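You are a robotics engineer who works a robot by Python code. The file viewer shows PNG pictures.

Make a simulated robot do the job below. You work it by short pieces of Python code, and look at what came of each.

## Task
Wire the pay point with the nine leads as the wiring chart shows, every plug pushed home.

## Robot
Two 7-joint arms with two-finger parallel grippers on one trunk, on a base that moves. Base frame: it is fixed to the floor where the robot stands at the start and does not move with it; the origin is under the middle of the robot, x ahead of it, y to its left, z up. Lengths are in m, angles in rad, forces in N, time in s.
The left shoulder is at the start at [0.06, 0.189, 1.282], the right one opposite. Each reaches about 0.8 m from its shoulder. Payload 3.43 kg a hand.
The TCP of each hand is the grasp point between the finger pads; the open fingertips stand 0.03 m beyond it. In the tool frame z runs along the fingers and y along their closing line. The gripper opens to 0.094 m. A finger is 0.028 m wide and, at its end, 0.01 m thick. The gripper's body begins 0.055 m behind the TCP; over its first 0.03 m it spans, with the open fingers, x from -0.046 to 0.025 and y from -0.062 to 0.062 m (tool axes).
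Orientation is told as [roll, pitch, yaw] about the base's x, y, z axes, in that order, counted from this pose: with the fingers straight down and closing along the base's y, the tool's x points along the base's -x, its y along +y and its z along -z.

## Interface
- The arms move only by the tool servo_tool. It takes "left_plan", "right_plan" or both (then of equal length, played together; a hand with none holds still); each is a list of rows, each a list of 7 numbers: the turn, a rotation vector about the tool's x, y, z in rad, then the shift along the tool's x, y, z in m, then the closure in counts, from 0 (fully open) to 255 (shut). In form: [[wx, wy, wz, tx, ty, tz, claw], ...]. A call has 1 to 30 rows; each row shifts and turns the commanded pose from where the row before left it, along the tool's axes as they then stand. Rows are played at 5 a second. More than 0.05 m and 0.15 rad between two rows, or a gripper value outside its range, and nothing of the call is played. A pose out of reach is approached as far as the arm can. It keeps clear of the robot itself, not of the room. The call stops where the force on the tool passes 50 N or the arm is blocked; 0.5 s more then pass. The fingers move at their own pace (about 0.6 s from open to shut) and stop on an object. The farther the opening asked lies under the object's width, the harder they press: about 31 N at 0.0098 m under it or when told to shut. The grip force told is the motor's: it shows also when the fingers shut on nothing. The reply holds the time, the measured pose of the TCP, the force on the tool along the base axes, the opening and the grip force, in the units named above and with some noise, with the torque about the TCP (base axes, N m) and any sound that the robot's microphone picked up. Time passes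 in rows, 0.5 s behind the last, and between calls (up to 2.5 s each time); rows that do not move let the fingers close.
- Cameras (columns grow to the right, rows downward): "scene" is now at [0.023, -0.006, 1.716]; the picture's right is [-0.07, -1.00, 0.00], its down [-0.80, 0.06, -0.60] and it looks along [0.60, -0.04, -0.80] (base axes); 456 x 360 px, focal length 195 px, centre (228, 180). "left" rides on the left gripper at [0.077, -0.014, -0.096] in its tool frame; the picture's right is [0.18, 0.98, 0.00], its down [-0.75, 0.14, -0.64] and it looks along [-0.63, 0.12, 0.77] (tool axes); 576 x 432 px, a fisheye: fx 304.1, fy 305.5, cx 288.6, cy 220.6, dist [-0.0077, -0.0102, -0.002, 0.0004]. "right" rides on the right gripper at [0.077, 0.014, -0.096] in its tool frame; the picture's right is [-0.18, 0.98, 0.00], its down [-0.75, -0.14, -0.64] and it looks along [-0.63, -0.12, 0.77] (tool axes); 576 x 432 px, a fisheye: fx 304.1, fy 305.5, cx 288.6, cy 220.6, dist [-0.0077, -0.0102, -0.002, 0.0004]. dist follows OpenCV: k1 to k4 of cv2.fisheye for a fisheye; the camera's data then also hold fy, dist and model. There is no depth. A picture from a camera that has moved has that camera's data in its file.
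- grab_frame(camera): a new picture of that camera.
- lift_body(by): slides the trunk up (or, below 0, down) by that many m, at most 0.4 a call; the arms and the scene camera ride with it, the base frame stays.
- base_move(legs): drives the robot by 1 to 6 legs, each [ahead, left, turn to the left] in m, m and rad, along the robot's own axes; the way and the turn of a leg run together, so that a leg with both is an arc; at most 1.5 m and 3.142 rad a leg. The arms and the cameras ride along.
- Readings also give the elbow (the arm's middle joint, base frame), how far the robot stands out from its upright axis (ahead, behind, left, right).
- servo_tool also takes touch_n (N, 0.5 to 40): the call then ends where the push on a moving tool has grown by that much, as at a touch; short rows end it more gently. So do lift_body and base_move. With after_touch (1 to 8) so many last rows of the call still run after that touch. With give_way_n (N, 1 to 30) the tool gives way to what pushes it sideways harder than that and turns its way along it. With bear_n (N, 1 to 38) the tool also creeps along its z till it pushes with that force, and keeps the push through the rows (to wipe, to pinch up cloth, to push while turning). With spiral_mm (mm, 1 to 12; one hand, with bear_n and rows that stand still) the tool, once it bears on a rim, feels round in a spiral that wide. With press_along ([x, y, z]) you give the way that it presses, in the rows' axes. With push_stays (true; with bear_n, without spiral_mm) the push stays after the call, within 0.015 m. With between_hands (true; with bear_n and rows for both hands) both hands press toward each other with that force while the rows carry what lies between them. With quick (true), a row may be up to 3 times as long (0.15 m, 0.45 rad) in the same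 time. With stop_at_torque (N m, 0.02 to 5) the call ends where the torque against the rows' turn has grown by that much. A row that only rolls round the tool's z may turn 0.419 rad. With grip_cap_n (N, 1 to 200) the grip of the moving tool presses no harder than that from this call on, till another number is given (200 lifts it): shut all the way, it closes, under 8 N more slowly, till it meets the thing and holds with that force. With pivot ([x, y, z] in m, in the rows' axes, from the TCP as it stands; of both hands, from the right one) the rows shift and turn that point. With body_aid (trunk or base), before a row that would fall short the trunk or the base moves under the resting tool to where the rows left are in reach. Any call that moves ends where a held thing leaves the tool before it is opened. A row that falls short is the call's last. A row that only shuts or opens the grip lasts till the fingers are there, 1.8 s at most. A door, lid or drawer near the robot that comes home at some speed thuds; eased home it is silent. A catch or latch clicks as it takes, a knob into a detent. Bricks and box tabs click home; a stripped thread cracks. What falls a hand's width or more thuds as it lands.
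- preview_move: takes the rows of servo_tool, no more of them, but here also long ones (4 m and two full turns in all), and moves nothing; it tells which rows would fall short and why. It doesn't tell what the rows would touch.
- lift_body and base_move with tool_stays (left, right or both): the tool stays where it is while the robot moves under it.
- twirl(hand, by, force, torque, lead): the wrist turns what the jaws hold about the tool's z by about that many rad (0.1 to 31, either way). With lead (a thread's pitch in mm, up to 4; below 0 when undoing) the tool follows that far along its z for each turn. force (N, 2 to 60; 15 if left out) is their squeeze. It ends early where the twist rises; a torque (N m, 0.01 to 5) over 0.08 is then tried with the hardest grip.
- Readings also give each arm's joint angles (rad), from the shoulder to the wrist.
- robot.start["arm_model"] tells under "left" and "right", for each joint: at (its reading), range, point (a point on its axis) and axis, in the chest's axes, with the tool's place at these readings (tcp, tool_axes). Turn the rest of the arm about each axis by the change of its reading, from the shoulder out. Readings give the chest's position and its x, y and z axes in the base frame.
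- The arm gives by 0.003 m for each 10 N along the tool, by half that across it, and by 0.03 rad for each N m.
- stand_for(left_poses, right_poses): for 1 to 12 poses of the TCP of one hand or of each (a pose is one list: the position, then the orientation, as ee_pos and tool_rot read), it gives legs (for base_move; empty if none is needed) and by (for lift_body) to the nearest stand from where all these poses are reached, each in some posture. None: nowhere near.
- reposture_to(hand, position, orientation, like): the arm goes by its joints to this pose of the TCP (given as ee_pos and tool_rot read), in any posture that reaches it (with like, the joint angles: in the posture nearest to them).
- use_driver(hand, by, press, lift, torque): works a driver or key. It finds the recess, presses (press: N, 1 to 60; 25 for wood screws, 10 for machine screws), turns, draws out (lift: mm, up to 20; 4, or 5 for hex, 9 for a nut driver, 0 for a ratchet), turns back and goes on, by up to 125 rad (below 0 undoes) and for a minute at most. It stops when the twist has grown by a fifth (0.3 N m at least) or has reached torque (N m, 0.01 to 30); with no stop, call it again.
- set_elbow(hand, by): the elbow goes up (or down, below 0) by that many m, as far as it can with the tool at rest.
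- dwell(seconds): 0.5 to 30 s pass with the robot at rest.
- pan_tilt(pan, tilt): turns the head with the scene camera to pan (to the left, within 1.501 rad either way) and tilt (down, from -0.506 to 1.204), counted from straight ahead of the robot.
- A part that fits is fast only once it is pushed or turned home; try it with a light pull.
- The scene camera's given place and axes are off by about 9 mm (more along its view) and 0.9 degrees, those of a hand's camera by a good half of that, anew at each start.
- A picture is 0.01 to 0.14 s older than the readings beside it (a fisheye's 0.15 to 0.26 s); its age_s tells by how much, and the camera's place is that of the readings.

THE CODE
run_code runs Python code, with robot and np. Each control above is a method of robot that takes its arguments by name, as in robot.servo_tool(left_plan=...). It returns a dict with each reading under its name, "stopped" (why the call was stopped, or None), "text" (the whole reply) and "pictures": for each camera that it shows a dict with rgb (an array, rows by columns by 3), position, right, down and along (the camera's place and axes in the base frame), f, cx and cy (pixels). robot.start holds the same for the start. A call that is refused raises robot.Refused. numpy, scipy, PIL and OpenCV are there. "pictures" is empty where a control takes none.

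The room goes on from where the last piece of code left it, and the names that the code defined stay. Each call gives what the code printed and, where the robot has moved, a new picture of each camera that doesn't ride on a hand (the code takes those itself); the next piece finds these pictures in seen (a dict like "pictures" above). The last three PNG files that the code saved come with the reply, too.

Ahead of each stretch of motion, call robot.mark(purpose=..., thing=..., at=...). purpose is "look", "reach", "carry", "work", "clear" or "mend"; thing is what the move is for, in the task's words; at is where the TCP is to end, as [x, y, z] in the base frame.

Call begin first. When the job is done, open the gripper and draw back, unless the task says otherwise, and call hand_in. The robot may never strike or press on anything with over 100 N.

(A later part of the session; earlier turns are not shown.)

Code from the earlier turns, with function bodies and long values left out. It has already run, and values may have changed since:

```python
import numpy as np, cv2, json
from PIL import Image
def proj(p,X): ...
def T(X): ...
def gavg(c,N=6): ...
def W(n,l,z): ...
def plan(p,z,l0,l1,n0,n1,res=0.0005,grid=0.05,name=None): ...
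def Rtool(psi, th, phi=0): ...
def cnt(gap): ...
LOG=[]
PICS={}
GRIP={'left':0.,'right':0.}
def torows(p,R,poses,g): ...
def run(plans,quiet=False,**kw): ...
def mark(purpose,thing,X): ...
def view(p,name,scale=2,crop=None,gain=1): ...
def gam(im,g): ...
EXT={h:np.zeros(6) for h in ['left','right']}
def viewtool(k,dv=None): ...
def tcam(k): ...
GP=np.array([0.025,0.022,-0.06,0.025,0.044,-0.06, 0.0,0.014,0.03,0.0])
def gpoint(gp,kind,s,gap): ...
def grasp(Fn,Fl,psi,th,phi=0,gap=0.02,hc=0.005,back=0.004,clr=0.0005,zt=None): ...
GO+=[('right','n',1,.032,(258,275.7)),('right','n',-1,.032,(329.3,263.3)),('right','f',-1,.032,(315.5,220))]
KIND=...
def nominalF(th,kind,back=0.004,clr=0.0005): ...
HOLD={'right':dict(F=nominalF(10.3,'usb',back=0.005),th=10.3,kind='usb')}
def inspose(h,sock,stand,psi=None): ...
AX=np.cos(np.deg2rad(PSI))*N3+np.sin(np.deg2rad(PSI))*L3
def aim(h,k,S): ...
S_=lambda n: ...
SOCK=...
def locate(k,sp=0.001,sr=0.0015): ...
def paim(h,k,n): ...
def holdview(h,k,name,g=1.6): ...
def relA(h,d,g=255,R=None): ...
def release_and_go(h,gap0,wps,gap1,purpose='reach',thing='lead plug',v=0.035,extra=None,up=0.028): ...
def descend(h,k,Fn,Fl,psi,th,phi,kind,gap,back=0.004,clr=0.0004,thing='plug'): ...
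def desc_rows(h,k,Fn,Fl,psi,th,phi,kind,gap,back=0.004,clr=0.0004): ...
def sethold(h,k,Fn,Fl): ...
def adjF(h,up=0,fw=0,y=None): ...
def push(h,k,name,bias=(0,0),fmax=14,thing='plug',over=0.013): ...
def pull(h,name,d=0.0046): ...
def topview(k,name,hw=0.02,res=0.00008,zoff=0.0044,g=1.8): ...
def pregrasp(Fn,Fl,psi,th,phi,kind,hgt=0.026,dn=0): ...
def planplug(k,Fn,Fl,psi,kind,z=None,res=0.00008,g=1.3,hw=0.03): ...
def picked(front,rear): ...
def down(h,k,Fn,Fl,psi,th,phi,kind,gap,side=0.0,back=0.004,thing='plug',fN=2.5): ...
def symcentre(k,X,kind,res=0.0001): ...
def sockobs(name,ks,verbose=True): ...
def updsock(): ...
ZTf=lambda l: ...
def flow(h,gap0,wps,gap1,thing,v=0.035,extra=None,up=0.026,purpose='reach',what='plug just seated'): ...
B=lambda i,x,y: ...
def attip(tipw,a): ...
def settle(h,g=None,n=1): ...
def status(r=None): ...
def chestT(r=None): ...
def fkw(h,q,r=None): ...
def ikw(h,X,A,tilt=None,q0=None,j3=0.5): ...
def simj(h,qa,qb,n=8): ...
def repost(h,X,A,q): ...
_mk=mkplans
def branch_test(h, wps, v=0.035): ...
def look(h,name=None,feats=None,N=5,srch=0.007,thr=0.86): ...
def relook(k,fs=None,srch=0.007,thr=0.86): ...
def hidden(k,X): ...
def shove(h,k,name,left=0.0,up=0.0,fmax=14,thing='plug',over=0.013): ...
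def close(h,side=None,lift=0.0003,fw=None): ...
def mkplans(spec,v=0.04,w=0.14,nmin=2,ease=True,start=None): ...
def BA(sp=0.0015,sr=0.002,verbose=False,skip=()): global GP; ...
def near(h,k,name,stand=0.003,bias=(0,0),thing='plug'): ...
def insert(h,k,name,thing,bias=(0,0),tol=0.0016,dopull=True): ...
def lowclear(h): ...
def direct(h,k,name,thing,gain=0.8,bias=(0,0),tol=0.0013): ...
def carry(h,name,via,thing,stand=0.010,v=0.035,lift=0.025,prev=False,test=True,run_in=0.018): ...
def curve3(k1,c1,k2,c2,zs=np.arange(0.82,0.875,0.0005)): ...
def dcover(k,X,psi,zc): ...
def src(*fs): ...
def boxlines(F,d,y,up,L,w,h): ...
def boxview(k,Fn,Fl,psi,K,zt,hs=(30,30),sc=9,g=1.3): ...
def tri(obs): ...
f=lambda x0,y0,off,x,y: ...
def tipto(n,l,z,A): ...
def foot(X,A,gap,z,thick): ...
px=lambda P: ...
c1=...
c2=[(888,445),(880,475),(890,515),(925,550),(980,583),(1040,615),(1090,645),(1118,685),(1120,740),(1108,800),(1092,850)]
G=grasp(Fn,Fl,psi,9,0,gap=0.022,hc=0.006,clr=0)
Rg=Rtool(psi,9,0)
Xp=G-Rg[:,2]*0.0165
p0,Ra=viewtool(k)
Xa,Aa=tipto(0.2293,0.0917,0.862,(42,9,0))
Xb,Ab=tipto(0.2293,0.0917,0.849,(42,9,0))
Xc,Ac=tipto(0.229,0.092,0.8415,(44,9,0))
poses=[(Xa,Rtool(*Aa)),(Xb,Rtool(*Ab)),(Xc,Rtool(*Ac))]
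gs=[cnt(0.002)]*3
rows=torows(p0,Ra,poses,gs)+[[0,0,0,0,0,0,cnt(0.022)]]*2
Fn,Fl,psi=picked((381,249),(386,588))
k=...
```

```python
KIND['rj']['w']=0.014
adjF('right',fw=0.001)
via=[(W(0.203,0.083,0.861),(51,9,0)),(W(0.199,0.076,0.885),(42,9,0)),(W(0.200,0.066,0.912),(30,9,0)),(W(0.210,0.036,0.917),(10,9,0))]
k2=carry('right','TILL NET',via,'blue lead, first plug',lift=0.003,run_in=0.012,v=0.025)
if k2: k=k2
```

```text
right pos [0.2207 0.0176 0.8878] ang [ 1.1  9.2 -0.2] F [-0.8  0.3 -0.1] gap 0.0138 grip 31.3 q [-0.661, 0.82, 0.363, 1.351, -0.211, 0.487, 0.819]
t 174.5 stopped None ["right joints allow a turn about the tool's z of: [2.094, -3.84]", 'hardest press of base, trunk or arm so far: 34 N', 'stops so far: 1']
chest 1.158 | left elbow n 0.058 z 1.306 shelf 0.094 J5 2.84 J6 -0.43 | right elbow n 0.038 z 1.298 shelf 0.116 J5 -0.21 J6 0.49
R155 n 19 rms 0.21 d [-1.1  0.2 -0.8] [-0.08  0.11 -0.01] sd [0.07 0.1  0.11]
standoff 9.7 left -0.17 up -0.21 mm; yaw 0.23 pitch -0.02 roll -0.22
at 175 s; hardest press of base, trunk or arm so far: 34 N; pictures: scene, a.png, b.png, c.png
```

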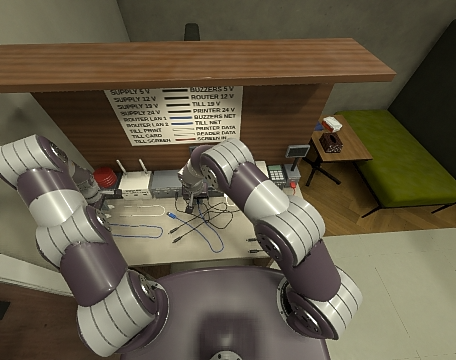

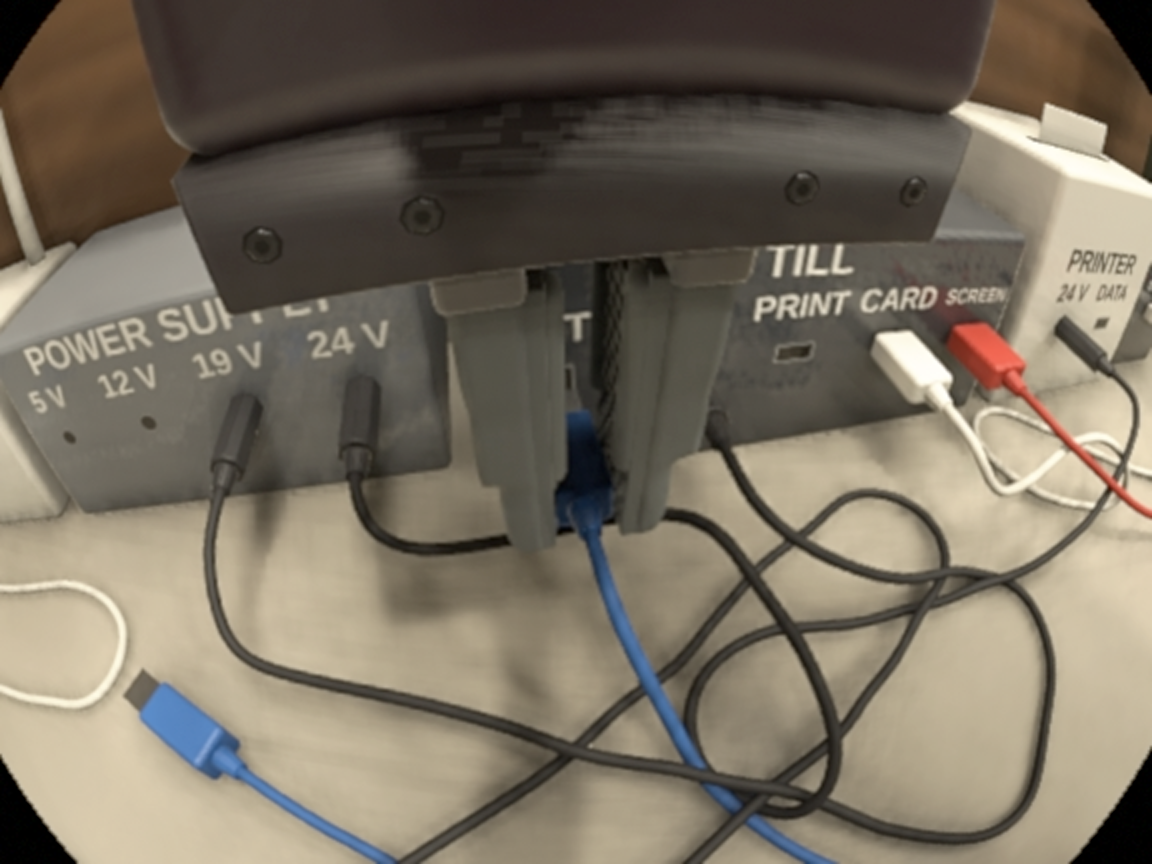

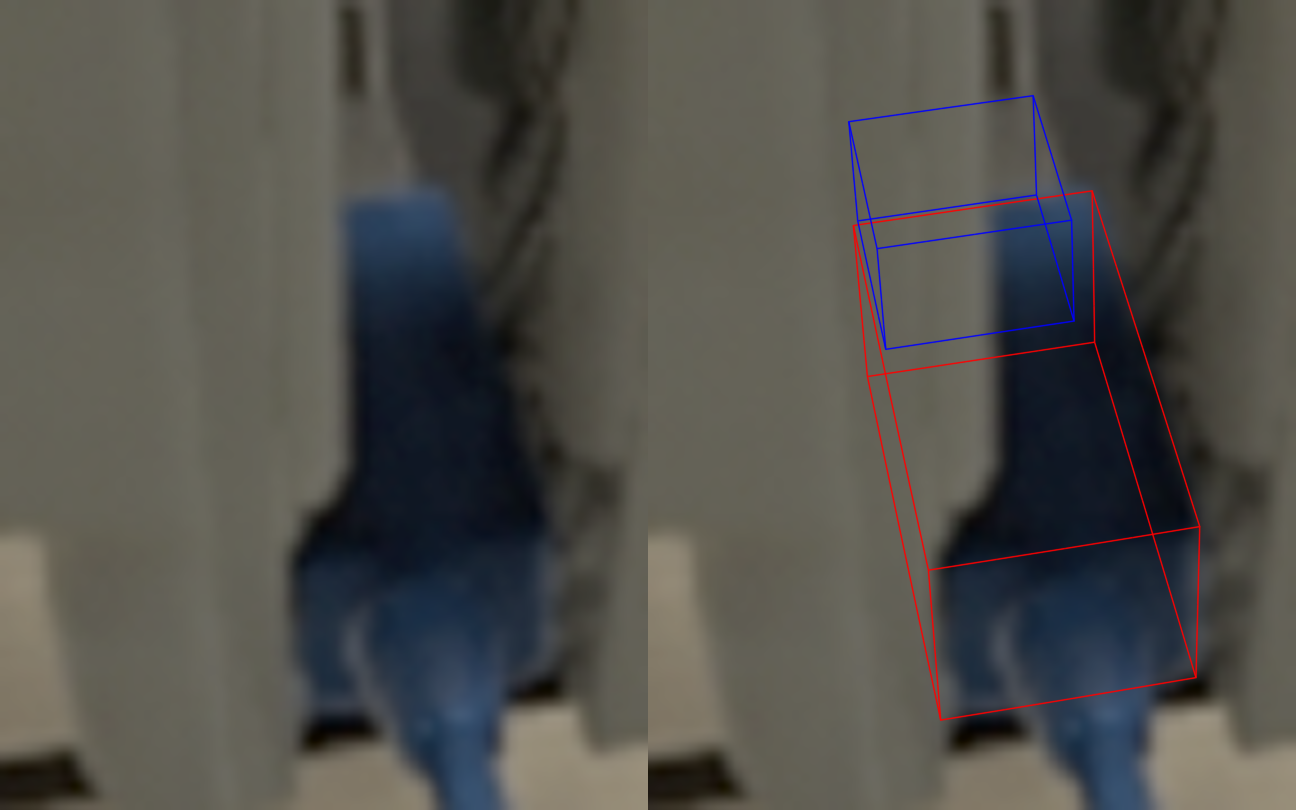

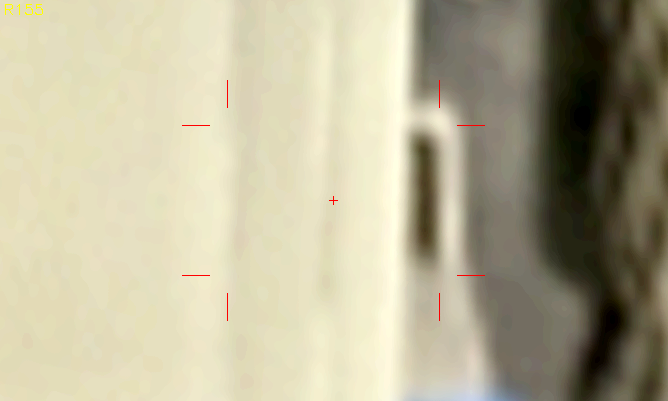

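```python
k,ok=direct('right',k,'TILL NET','blue lead, first plug'); print(k,ok); view(PICS[k],'a.png',2,gain=1.3)
```

```text
push: stopped in row 14 (r ['heard: snap'] F [-4.5  0.5 -0.7]
chest 1.157 | left elbow n 0.058 z 1.306 shelf 0.094 J5 2.84 J6 -0.43 | right elbow n 0.054 z 1.282 shelf 0.110 J5 -0.17 J6 0.55
R156 n 16 rms 0.1 d [-0.3 -1.1  0.2] [ 0.2  -0.02  0.03] sd [0.06 0.11 0.07]
standoff -12.8 left 0.03 up -1.14 mm; yaw 0.24 pitch -0.65 roll -0.10
pull: F [ 5.  -0.9 -5.8] gap 0.0138 None []
R157 n 16 rms 0.08 d [-0.1 -0.6  0.6] [-0.08  0.04 -0.05] sd [0.06 0.1  0.07]
standoff -12.7 left -0.07 up -1.07 mm; yaw 0.07 pitch -0.08 roll -0.29
R157 True
at 179 s; hardest press of base, trunk or arm so far: 34 N; pictures: scene, b.png, a.png
```

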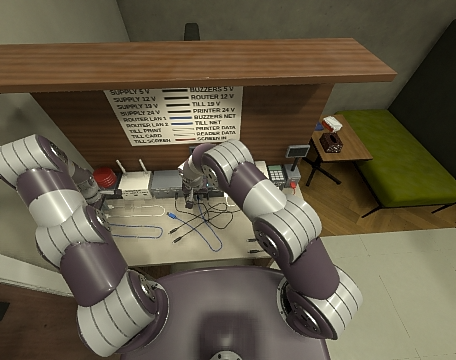

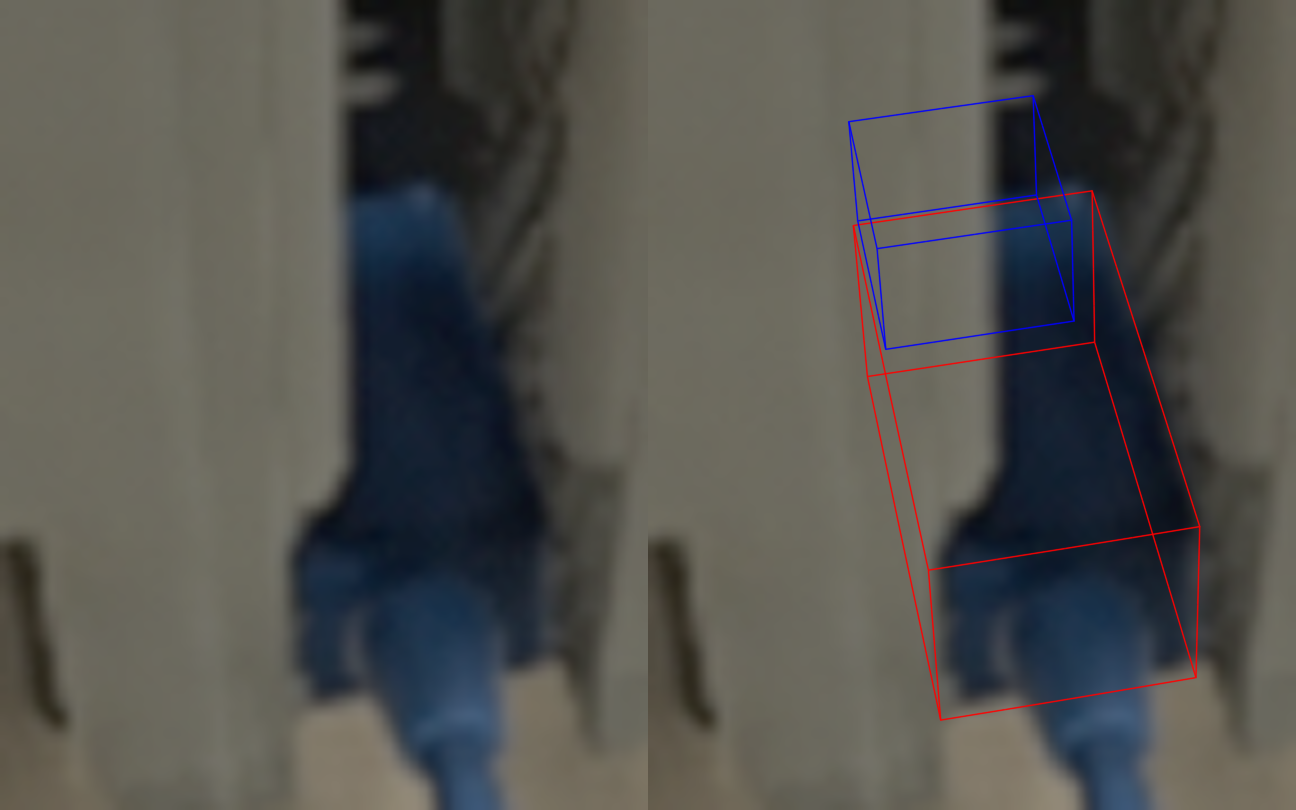

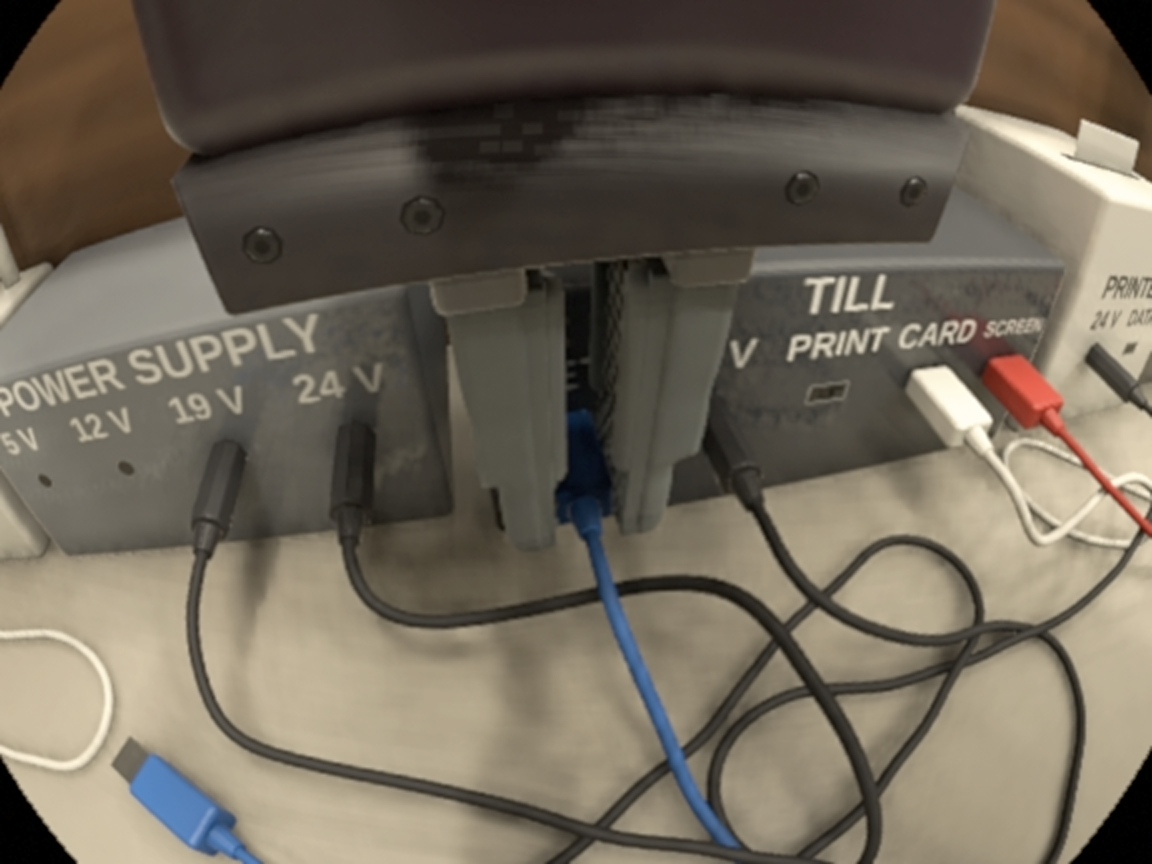

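```python
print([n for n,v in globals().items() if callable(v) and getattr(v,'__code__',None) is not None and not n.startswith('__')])
am=robot.start['arm_model']['right']; 
for j in (am['joints'] if 'joints' in am else am): print(j)
print(T(robot.start['right_ee_pos']),T(robot.start['left_ee_pos']))
for r in LOG[::6]:
    try: print(T(r['right_ee_pos']).round(3),'elb',T(r['right_elbow']).round(3),'chest %.3f'%r['chest position'][2],np.round(r['right_joint angles'],2))
    except Exception as e: pass
```

```text
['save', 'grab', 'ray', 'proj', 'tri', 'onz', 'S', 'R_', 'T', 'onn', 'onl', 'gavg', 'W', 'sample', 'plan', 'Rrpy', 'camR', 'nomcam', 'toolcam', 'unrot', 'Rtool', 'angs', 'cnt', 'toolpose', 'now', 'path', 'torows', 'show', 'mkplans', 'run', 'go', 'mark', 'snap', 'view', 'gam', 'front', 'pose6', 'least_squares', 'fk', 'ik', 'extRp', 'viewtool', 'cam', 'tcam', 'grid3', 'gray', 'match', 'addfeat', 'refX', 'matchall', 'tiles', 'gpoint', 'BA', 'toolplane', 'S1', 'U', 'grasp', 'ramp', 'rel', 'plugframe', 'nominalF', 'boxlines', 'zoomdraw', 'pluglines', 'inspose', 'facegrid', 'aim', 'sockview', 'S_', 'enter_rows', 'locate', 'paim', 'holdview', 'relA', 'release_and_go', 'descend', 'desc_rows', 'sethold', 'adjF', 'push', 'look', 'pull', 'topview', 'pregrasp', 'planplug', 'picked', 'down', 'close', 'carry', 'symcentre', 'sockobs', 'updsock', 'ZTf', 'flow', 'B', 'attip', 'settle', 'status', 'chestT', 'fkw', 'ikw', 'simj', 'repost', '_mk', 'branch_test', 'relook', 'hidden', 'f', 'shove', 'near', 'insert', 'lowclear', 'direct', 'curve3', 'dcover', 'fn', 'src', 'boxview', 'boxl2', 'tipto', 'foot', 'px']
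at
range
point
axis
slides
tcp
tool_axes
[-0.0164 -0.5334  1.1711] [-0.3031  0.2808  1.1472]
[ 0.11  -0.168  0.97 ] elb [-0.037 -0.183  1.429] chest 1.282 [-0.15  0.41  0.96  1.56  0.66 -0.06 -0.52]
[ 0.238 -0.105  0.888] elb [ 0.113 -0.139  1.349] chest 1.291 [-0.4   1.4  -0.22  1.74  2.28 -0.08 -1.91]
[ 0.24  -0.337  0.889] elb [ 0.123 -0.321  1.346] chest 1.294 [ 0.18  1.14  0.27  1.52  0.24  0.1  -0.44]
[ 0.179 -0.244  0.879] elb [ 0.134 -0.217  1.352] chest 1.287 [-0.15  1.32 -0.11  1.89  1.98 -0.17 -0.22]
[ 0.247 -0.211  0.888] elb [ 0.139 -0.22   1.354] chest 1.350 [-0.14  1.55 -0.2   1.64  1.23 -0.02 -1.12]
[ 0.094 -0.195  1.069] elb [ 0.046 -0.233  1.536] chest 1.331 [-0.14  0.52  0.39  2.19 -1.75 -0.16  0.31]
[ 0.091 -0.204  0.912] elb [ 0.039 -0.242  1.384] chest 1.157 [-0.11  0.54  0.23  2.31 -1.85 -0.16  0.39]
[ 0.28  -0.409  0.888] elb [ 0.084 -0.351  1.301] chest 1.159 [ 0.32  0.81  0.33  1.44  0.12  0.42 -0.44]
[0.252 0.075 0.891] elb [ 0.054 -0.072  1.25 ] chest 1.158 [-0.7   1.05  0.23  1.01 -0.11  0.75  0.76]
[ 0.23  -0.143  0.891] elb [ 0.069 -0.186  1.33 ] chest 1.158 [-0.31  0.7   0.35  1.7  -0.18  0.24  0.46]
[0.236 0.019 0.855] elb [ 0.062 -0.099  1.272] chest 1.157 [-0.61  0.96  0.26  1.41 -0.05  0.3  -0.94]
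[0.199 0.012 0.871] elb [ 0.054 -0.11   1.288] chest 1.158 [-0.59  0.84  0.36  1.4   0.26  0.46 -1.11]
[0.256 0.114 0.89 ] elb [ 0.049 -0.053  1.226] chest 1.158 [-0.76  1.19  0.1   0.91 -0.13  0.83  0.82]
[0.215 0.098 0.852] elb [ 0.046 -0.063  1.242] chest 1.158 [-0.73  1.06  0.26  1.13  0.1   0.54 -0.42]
at 179 s; hardest press of base, trunk or arm so far: 34 N; pictures: none, as the robot has not moved
```

```python
import types
used=set()
for n_,v_ in list(globals().items()):
    if isinstance(v_,types.FunctionType):
        def walk(c):
            import dis
            for i in dis.get_instructions(c):
                if i.opname=='LOAD_GLOBAL': used.add(i.argval)
            for q_ in c.co_consts:
                if isinstance(q_,types.CodeType): walk(q_)
        walk(v_.__code__)
print(sorted(u for u in used if len(u)<=3))
wps=[(W(0.215,-0.03,0.952),(0,2,0)),(W(0.195,-0.26,0.965),(-8,-5,0)),(W(0.12,-0.53,0.985),(-20,-5,0))]
print(branch_test('right',wps,v=0.045))
r=flow('right',0.023,wps,0.08,'right hand, out of the way',v=0.045,purpose='clear',what='blue plug in TILL NET')
status()
k=look('right'); view(PICS[k],'a.png',2,gain=1.3)
ps=gavg('scene',8); plan(ps,0.822,0.52,-0.55,-0.05,0.33,0.0008,name='b.png');
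```

```text
['AM', 'AX', 'AY', 'C0', 'DV', 'EXT', 'FE', 'GO', 'GP', 'L3', 'LOG', 'N3', 'NOM', 'NS', 'P0', 'P1', 'PP', 'PS3', 'PSI', 'R0', 'RT', 'Rot', 'SK', 'S_', 'T', 'U', 'W', 'Z3', 'ZT', '_mk', 'abs', 'aim', 'cam', 'cnt', 'cv2', 'fk', 'fkw', 'gam', 'int', 'len', 'lv', 'map', 'max', 'min', 'now', 'np', 'nv', 'onn', 'onz', 'ray', 'run', 'str', 'zip']
(15, 'right hand would fall short: row 16, 17 (row 16: joint 6 at its end (1 is at the shoulder); short by 0.019 m and 0.0 rad; another posture of the arm reaches the last pose')
opened: gap 0.0228 F [0.2, 0.3, -0.4] None
right pos [ 0.119  -0.5309  0.9845] ang [-20.2  -5.    0.2] F [ 0.4 -0.5  1. ] gap 0.08 grip 0.1 q [0.714, 0.485, 0.365, 1.613, -0.04, 0.761, -0.335]
t 184.3 stopped None ["right joints allow a turn about the tool's z of: [3.316, -2.618]", 'hardest press of base, trunk or arm so far: 34 N', 'stops so far: 1']
chest z 1.1579
chest 1.158 | left elbow n 0.062 z 1.301 shelf 0.093 J5 2.84 J6 -0.43 | right elbow n -0.016 z 1.377 shelf 0.151 J5 -0.04 J6 0.76
R158 n 5 rms 0.07 d [ 0.3 -1.4 -1.2] [-0.02  0.03 -0.04] sd [0.6  0.38 0.56]
at 184 s; hardest press of base, trunk or arm so far: 34 N; pictures: scene, a.png, b.png
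```

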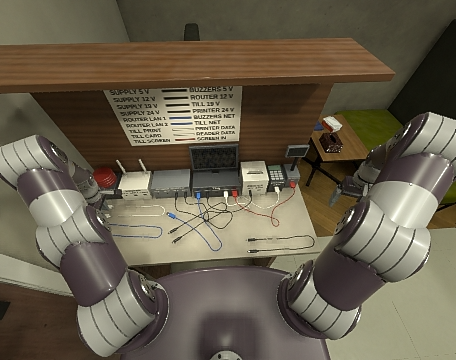

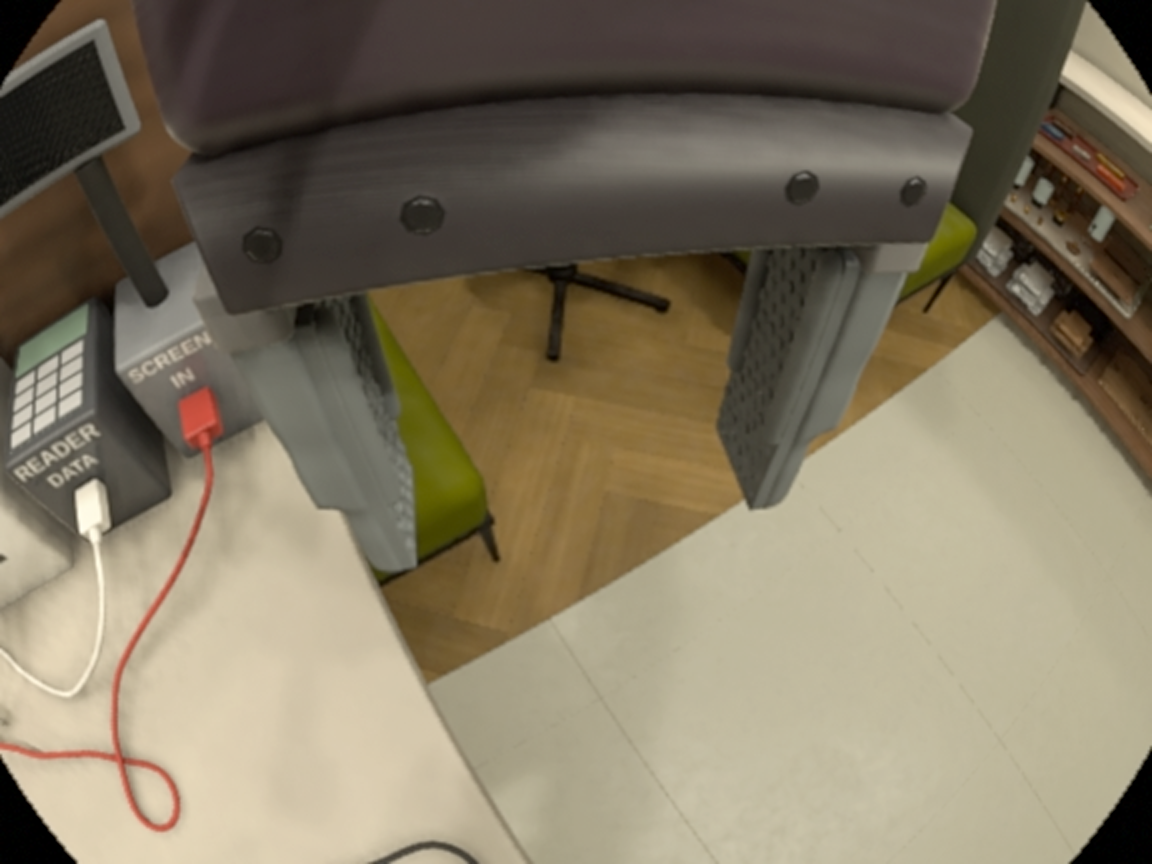

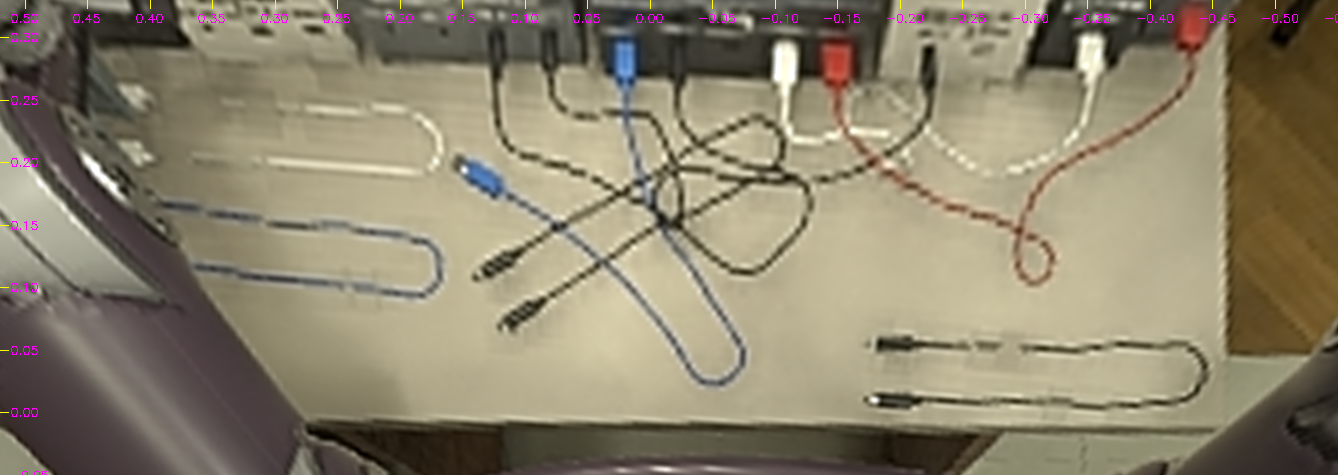

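```python
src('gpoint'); print([g for g in GO if g[0]=='left']); print([g for g in GO if g[0]=='right'][:6]); print(GP, EXT)
k=look('left'); print(k,LOG[-1]['left_finger_gap'])
tc=tcam(k); gap=0.0282
kinds=sorted({g[1] for g in GO})
im=cv2.resize(gam(np.rot90(PICS[k]['rgb'],2).copy(),1.3)[100:320,150:440],None,fx=4,fy=4,interpolation=cv2.INTER_CUBIC)
for kd in kinds:
    for s in (-1,1):
        uv=proj(tc,gpoint(GP,kd,s,gap)); xy=(575.5-uv[0],431.5-uv[1]); print(kd,s,np.round(xy,1))
        cv2.drawMarker(im,(int((xy[0]-150)*4),int((xy[1]-100)*4)),(255,0,0),cv2.MARKER_CROSS,10,1)
Image.fromarray(im).save('a.png')
ZT=ZTf(0.42); Image.fromarray(planplug(k,0.1955,0.430,88.5,'usb')).save('b.png')
```

```text
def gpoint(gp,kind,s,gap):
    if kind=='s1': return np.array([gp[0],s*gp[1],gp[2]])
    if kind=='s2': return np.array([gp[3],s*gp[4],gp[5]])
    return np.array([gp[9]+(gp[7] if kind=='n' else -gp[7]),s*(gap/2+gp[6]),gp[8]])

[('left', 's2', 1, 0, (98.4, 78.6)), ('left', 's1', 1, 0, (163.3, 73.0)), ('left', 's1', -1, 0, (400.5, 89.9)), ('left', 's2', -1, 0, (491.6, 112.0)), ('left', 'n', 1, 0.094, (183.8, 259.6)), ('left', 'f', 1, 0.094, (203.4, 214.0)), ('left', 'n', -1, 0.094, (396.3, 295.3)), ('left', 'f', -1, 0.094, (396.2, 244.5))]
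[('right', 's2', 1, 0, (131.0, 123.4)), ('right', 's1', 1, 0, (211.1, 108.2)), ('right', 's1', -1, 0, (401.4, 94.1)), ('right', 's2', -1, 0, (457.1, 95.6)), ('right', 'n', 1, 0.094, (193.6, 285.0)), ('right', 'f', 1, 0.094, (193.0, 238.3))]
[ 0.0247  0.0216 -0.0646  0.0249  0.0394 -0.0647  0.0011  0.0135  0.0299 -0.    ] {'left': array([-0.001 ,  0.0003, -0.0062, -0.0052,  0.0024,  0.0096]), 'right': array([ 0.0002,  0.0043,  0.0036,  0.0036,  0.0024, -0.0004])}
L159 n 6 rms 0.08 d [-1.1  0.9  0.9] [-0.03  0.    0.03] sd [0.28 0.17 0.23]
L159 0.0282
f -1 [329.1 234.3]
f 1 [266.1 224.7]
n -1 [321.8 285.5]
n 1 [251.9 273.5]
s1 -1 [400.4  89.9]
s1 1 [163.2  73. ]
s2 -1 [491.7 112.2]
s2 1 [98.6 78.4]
at 184 s; hardest press of base, trunk or arm so far: 34 N; pictures: a.png, b.png
```

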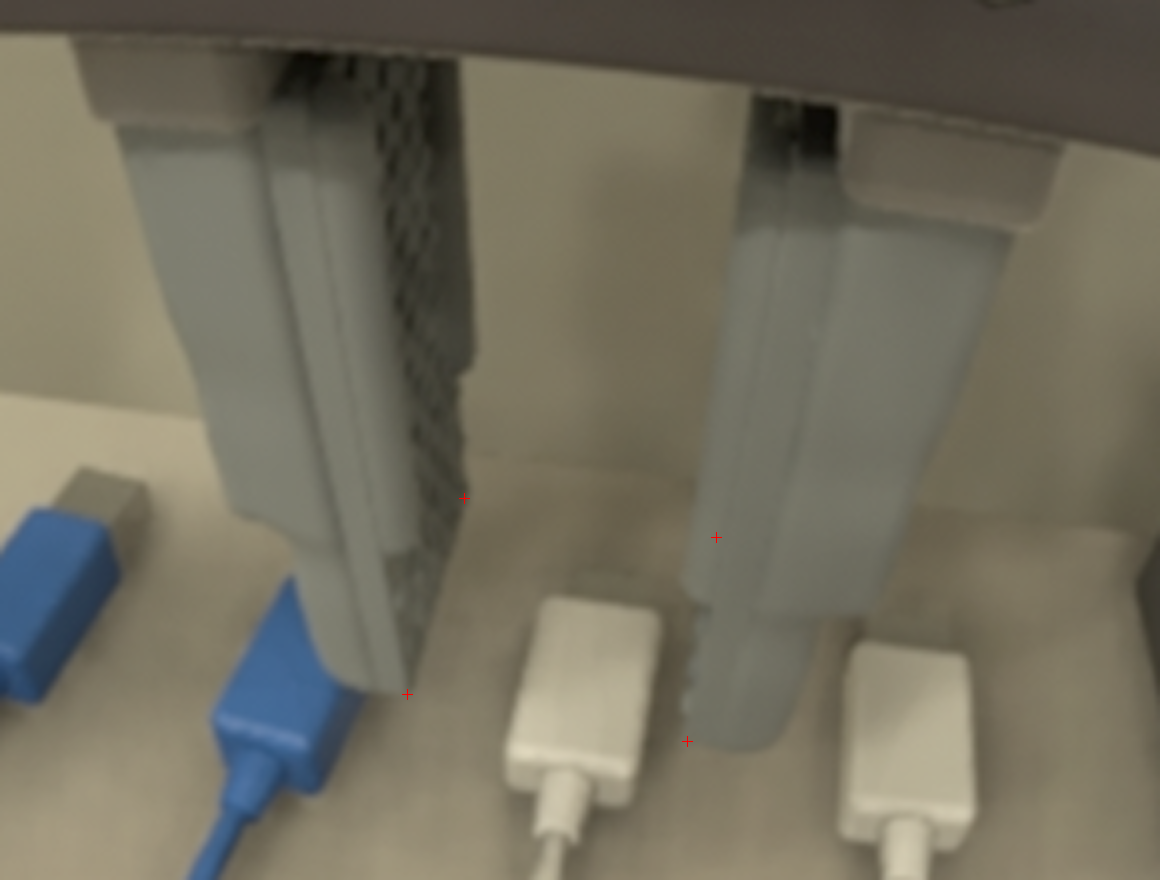

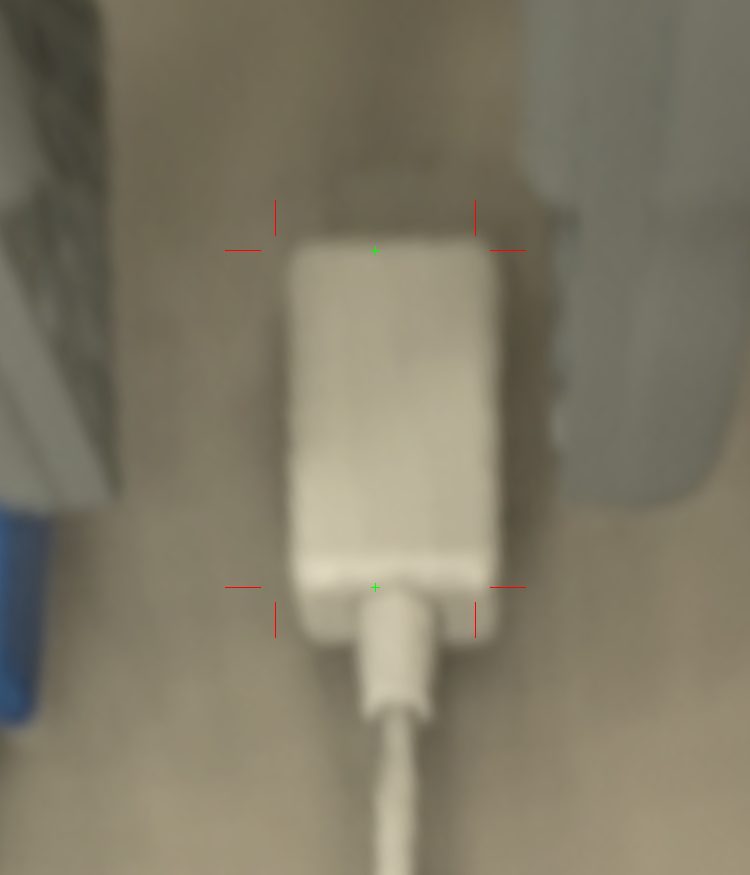

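```python
Fn,Fl,psi=picked((394,238),(395,580))
print(LOG[-1]['left_joint angles'])
HOLD['left']=dict(F=nominalF(9,'usb'),th=9,kind='usb')
Xe,Ae=inspose('left',SOCK['PRINTER DATA'],0.010); print(T(Xe))
import itertools,time
def trypath(via,v=0.045):
    wps=via+[(Xe-AX*0.018,Ae),(Xe+AX*0.02,Ae)]
    pl=_mk({'left':(wps,GRIP['left'])},v); rows=pl['left_plan']
    ex=torows(Xe+AX*0.02,Rtool(*Ae),[(Xe+AX*0.02,Rtool(Ae[0],Ae[1],7)),(Xe+AX*0.02,Rtool(Ae[0],Ae[1],-7))],[GRIP['left']]*2)
    if len(rows)+2>30: return len(rows),'too long'
    return len(rows),robot.preview_move(left_plan=rows+ex)['text'][:130]
for n2,th2,ph in itertools.product((0.14,0.11),(9,14),(0,8,-8)):
    via=[(W(0.175,0.37,0.905),(80,9,0)),(W(n2+0.005,0.24,0.92),(52,th2,ph)),(W(n2,0.10,0.925),(26,th2,ph*0.6)),(W(0.155,-0.12,0.925),(6,9,0))]
    print(n2,th2,ph,trypath(via))
```

```text
F [0.197  0.4309 0.831 ] psi 88.7 len 0.0274
[0.616, 1.133, -0.281, 1.778, 2.841, -0.433, -1.941]
[ 0.2299 -0.2525  0.8895]
0.14 9 0 (19, 'left hand would fall short: row 16, 17, 18, 19, 20, 21 (row 16: joint 5 at its end (1 is at the shoulder); short by 0.016 m and 0.')
0.14 9 8 (19, 'left hand would fall short: row 16, 17, 18, 19, 20, 21 (row 16: joint 5 at its end (1 is at the shoulder); short by 0.016 m and 0.')
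0.14 9 -8 (19, 'left hand would fall short: row 5, 16, 17, 18, 19, 20, 21 (row 5: joint 5 at its end (1 is at the shoulder); short by 0.023 m and ')
0.14 14 0 (19, 'left hand would fall short: row 16, 17, 18, 19, 20, 21 (row 16: joint 5 at its end (1 is at the shoulder); short by 0.016 m and 0.')
0.14 14 8 (19, 'left hand would fall short: row 16, 17, 18, 19, 20, 21 (row 16: joint 5 at its end (1 is at the shoulder); short by 0.014 m and 0.')
0.14 14 -8 (19, 'left hand would fall short: row 16, 17, 18, 19, 20, 21 (row 16: joint 5 at its end (1 is at the shoulder); short by 0.014 m and 0.')
0.11 9 0 (19, 'left hand would fall short: row 16, 17, 18, 19, 20, 21 (row 16: joint 5 at its end (1 is at the shoulder); short by 0.015 m and 0.')
0.11 9 8 (19, 'left hand would fall short: row 16, 17, 18, 19, 20, 21 (row 16: joint 5 at its end (1 is at the shoulder); short by 0.014 m and 0.')
0.11 9 -8 (19, 'left hand would fall short: row 16, 17, 18, 19, 20, 21 (row 16: joint 5 at its end (1 is at the shoulder); short by 0.015 m and 0.')
0.11 14 0 (19, 'left hand would fall short: row 16, 17, 18, 19, 20, 21 (row 16: joint 5 at its end (1 is at the shoulder); short by 0.016 m and 0.')
0.11 14 8 (19, 'left hand would fall short: row 16, 17, 18, 19, 20, 21 (row 16: joint 5 at its end (1 is at the shoulder); short by 0.013 m and 0.')
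0.11 14 -8 (19, 'left hand would fall short: row 16, 17, 18, 19, 20, 21 (row 16: joint 5 at its end (1 is at the shoulder); short by 0.013 m and 0.')
at 184 s; hardest press of base, trunk or arm so far: 34 N; pictures: scene
```

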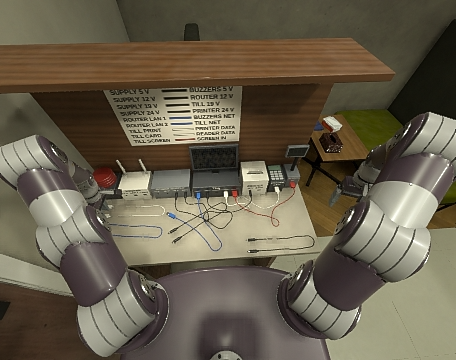

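```python
good=[]
t0=time.time()
for n2,th2,p3,p4 in itertools.product((0.13,0.10),(14,),(0,-4,-8,-12),(0,-5,-9,-13)):
    via=[(W(0.175,0.37,0.905),(80,9,0)),(W(n2+0.005,0.24,0.92),(52,th2,2)),(W(n2,0.10,0.925),(24,th2,p3)),(W(0.14,-0.09,0.925),(6,10,p4))]
    res=trypath(via); print(n2,th2,p3,p4,res[0],res[1][:70])
print(time.time()-t0)
```

```text
0.13 14 0 0 19 left hand would fall short: row 17, 18, 19, 20, 21 (row 17: joint 5 at
0.13 14 0 -5 19 left hand would fall short: row 16, 17, 18, 19, 20, 21 (row 16: joint 
0.13 14 0 -9 19 every row is in reach
0.13 14 0 -13 19 every row is in reach
0.13 14 -4 0 19 left hand would fall short: row 17, 18, 19, 20, 21 (row 17: joint 5 at
0.13 14 -4 -5 19 left hand would fall short: row 16, 17, 18, 19, 20, 21 (row 16: joint 
0.13 14 -4 -9 19 every row is in reach
0.13 14 -4 -13 19 every row is in reach
0.13 14 -8 0 19 left hand would fall short: row 17, 18, 19, 20, 21 (row 17: joint 5 at
0.13 14 -8 -5 19 left hand would fall short: row 16, 17, 18, 19, 20, 21 (row 16: joint 
0.13 14 -8 -9 19 every row is in reach
0.13 14 -8 -13 19 every row is in reach
0.13 14 -12 0 20 left hand would fall short: row 17, 18, 19, 20, 21, 22 (row 17: joint 
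0.13 14 -12 -5 20 left hand would fall short: row 17, 18, 19, 20, 21, 22 (row 17: joint 
0.13 14 -12 -9 20 every row is in reach
0.13 14 -12 -13 20 every row is in reach
0.1 14 0 0 19 left hand would fall short: row 17, 18, 19, 20, 21 (row 17: joint 5 at
0.1 14 0 -5 19 left hand would fall short: row 16, 17, 18, 19, 20, 21 (row 16: joint 
0.1 14 0 -9 19 every row is in reach
0.1 14 0 -13 19 every row is in reach
0.1 14 -4 0 19 left hand would fall short: row 17, 18, 19, 20, 21 (row 17: joint 5 at
0.1 14 -4 -5 19 left hand would fall short: row 16, 17, 18, 19, 20, 21 (row 16: joint 
0.1 14 -4 -9 19 every row is in reach
0.1 14 -4 -13 19 every row is in reach
0.1 14 -8 0 20 left hand would fall short: row 17, 18, 19, 20, 21, 22 (row 17: joint 
0.1 14 -8 -5 20 left hand would fall short: row 17, 18, 19, 20, 21, 22 (row 17: joint 
0.1 14 -8 -9 20 left hand would fall short: row 15 (row 15: the arm can't take that po
0.1 14 -8 -13 20 every row is in reach
0.1 14 -12 0 20 left hand would fall short: row 17, 18, 19, 20, 21, 22 (row 17: joint 
0.1 14 -12 -5 20 left hand would fall short: row 17, 18, 19, 20, 21, 22 (row 17: joint 
0.1 14 -12 -9 20 left hand would fall short: row 15 (row 15: the arm can't take that po
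0.1 14 -12 -13 20 left hand would fall short: row 16 (row 16: the arm can't take that po
25.32145667076111
at 184 s; hardest press of base, trunk or arm so far: 34 N; pictures: scene
```

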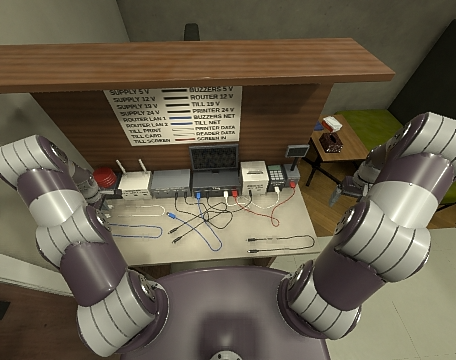

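```python
k2=down('left',k,Fn,Fl,psi,9,0,'usb',0.028,thing='white lead, first plug')
if k2:
    k=k2
    if lowclear('left')<0.0035: k=close('left'); view(PICS[k],'a.png',2,gain=1.3)
```

```text
down: stopped in row 8 (left hand):  reading-target [ 1.  -1.9 -2.1] F [0.3, -1.1, -0.2] q [0.621, 1.206, -0.26, 1.716, 2.819, -0.401, -1.922]
L160 n 3 rms 0.2 d [-0.3  1.1  1. ] [-0.07  0.01  0.04] sd [0.43 0.21 0.27]
seen-target [ 0.1  0.  -1.2] tips over counter -1.2 mm ang [88.5  8.9 -0. ]
fw 0.0 side 0.0 gap 0.0158 grip 31.3 F [0.8, 1.5, 0.2] None
L161 n 4 rms 0.17 d [-1.   0.9  0.2] [-0.07  0.02  0.04] sd [0.43 0.21 0.27]
vision-nominal: fw 0.8 up 1.4 side -0.2
at 188 s; hardest press of base, trunk or arm so far: 34 N; pictures: scene, b.png, a.png
```

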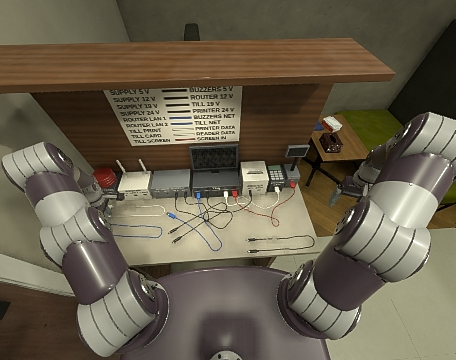

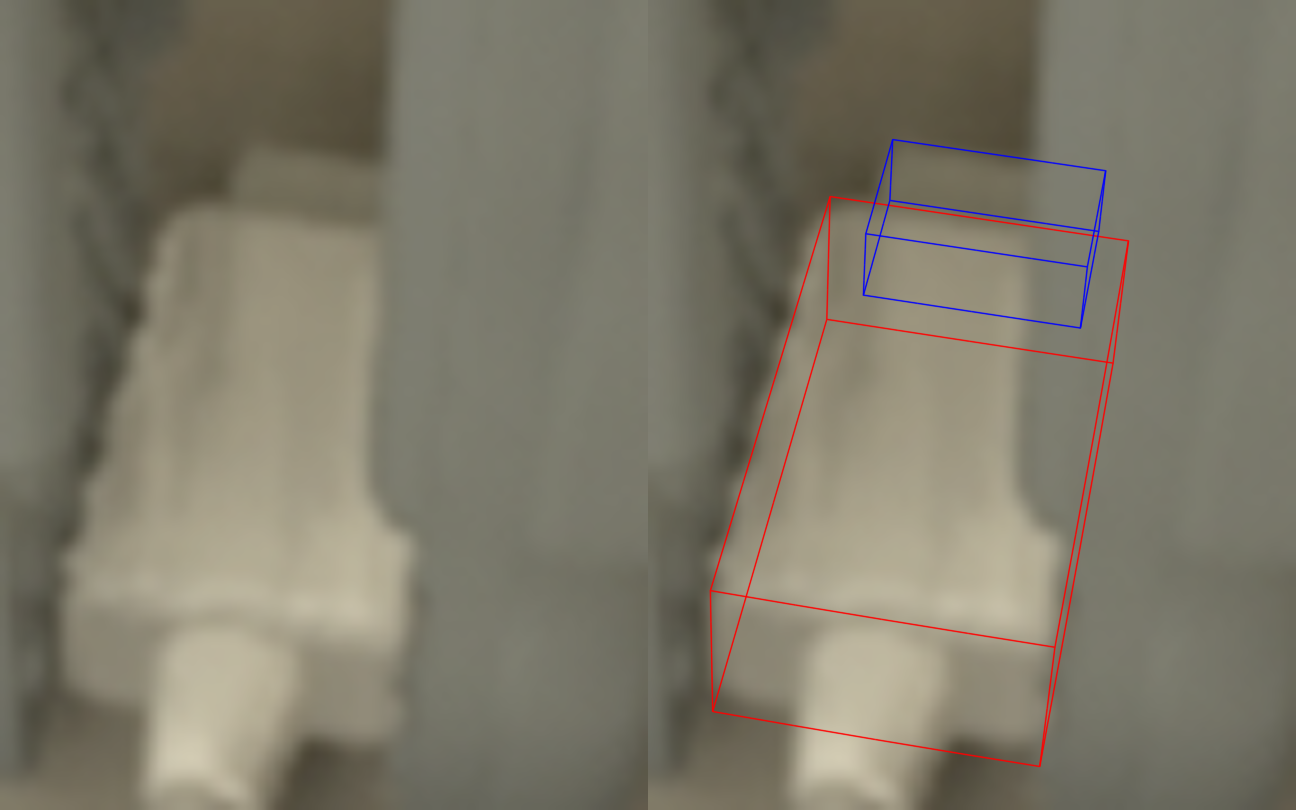

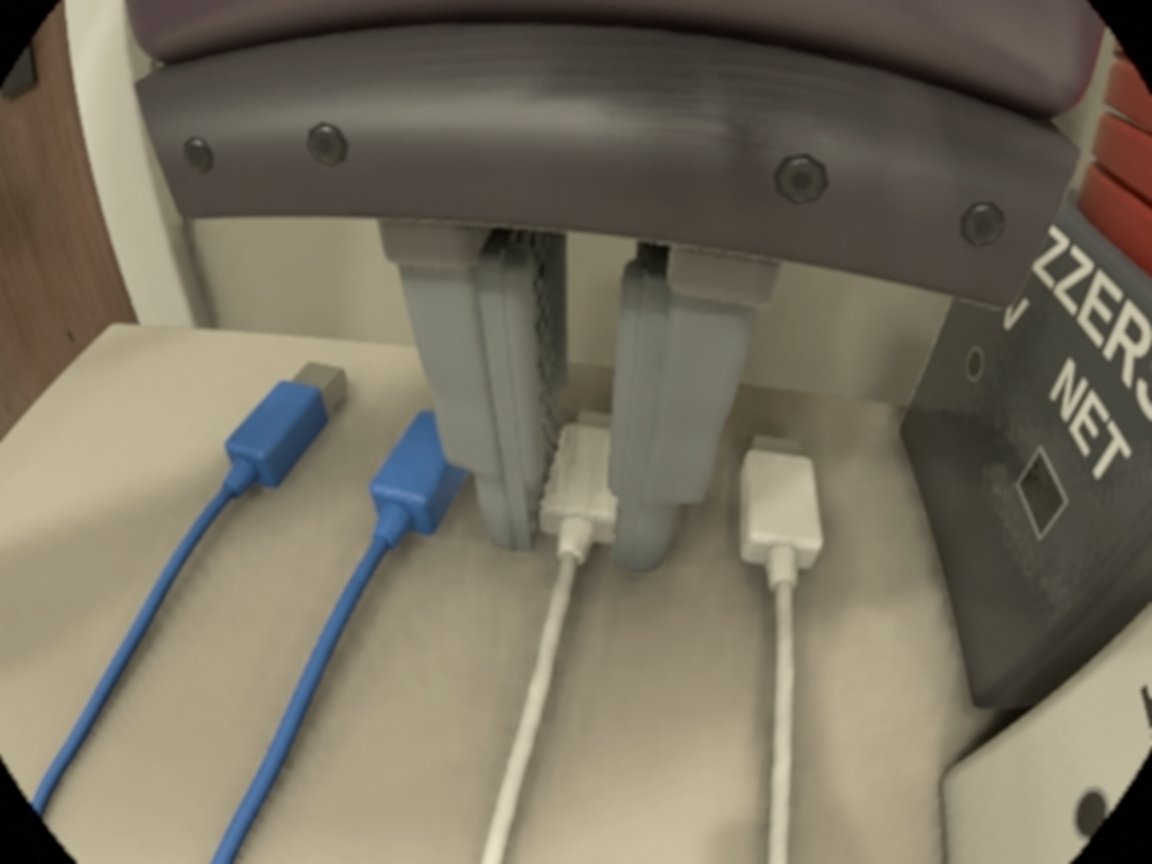

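```python
adjF('left',up=-0.0011,fw=0.0008)
via=[(W(0.175,0.37,0.908),(80,9,0)),(W(0.135,0.24,0.925),(52,14,2)),(W(0.13,0.10,0.932),(24,14,-4)),(W(0.14,-0.09,0.932),(6,10,-11)),(W(0.18,-0.215,0.915),(1,9,-4))]
k2=carry('left','PRINTER DATA',via,'white lead, first plug',lift=0.022,v=0.04)
if k2: k=k2
```

```text
left pos [ 0.23   -0.2514  0.8857] ang [0.9 8.8 0.3] F [ 0.3  1.  -0.3] gap 0.0158 grip 30.3 q [-0.768, 1.196, -0.087, 1.248, -0.176, 0.686, 0.922]
t 193.7 stopped None ["left joints allow a turn about the tool's z of: [3.84, -2.094]", 'hardest press of base, trunk or arm so far: 34 N', 'stops so far: 1']
chest 1.159 | left elbow n 0.041 z 1.260 shelf 0.133 J5 -0.18 J6 0.69 | right elbow n -0.013 z 1.376 shelf 0.148 J5 -0.04 J6 0.76
L162 n 14 rms 0.08 d [-1.5 -1.6 -0.9] [ 0.06 -0.   -0.07] sd [0.08 0.16 0.1 ]
standoff 8.3 left -0.75 up -2.17 mm; yaw 0.05 pitch -0.23 roll 0.27
at 194 s; hardest press of base, trunk or arm so far: 34 N; pictures: scene, a.png, b.png, c.png
```

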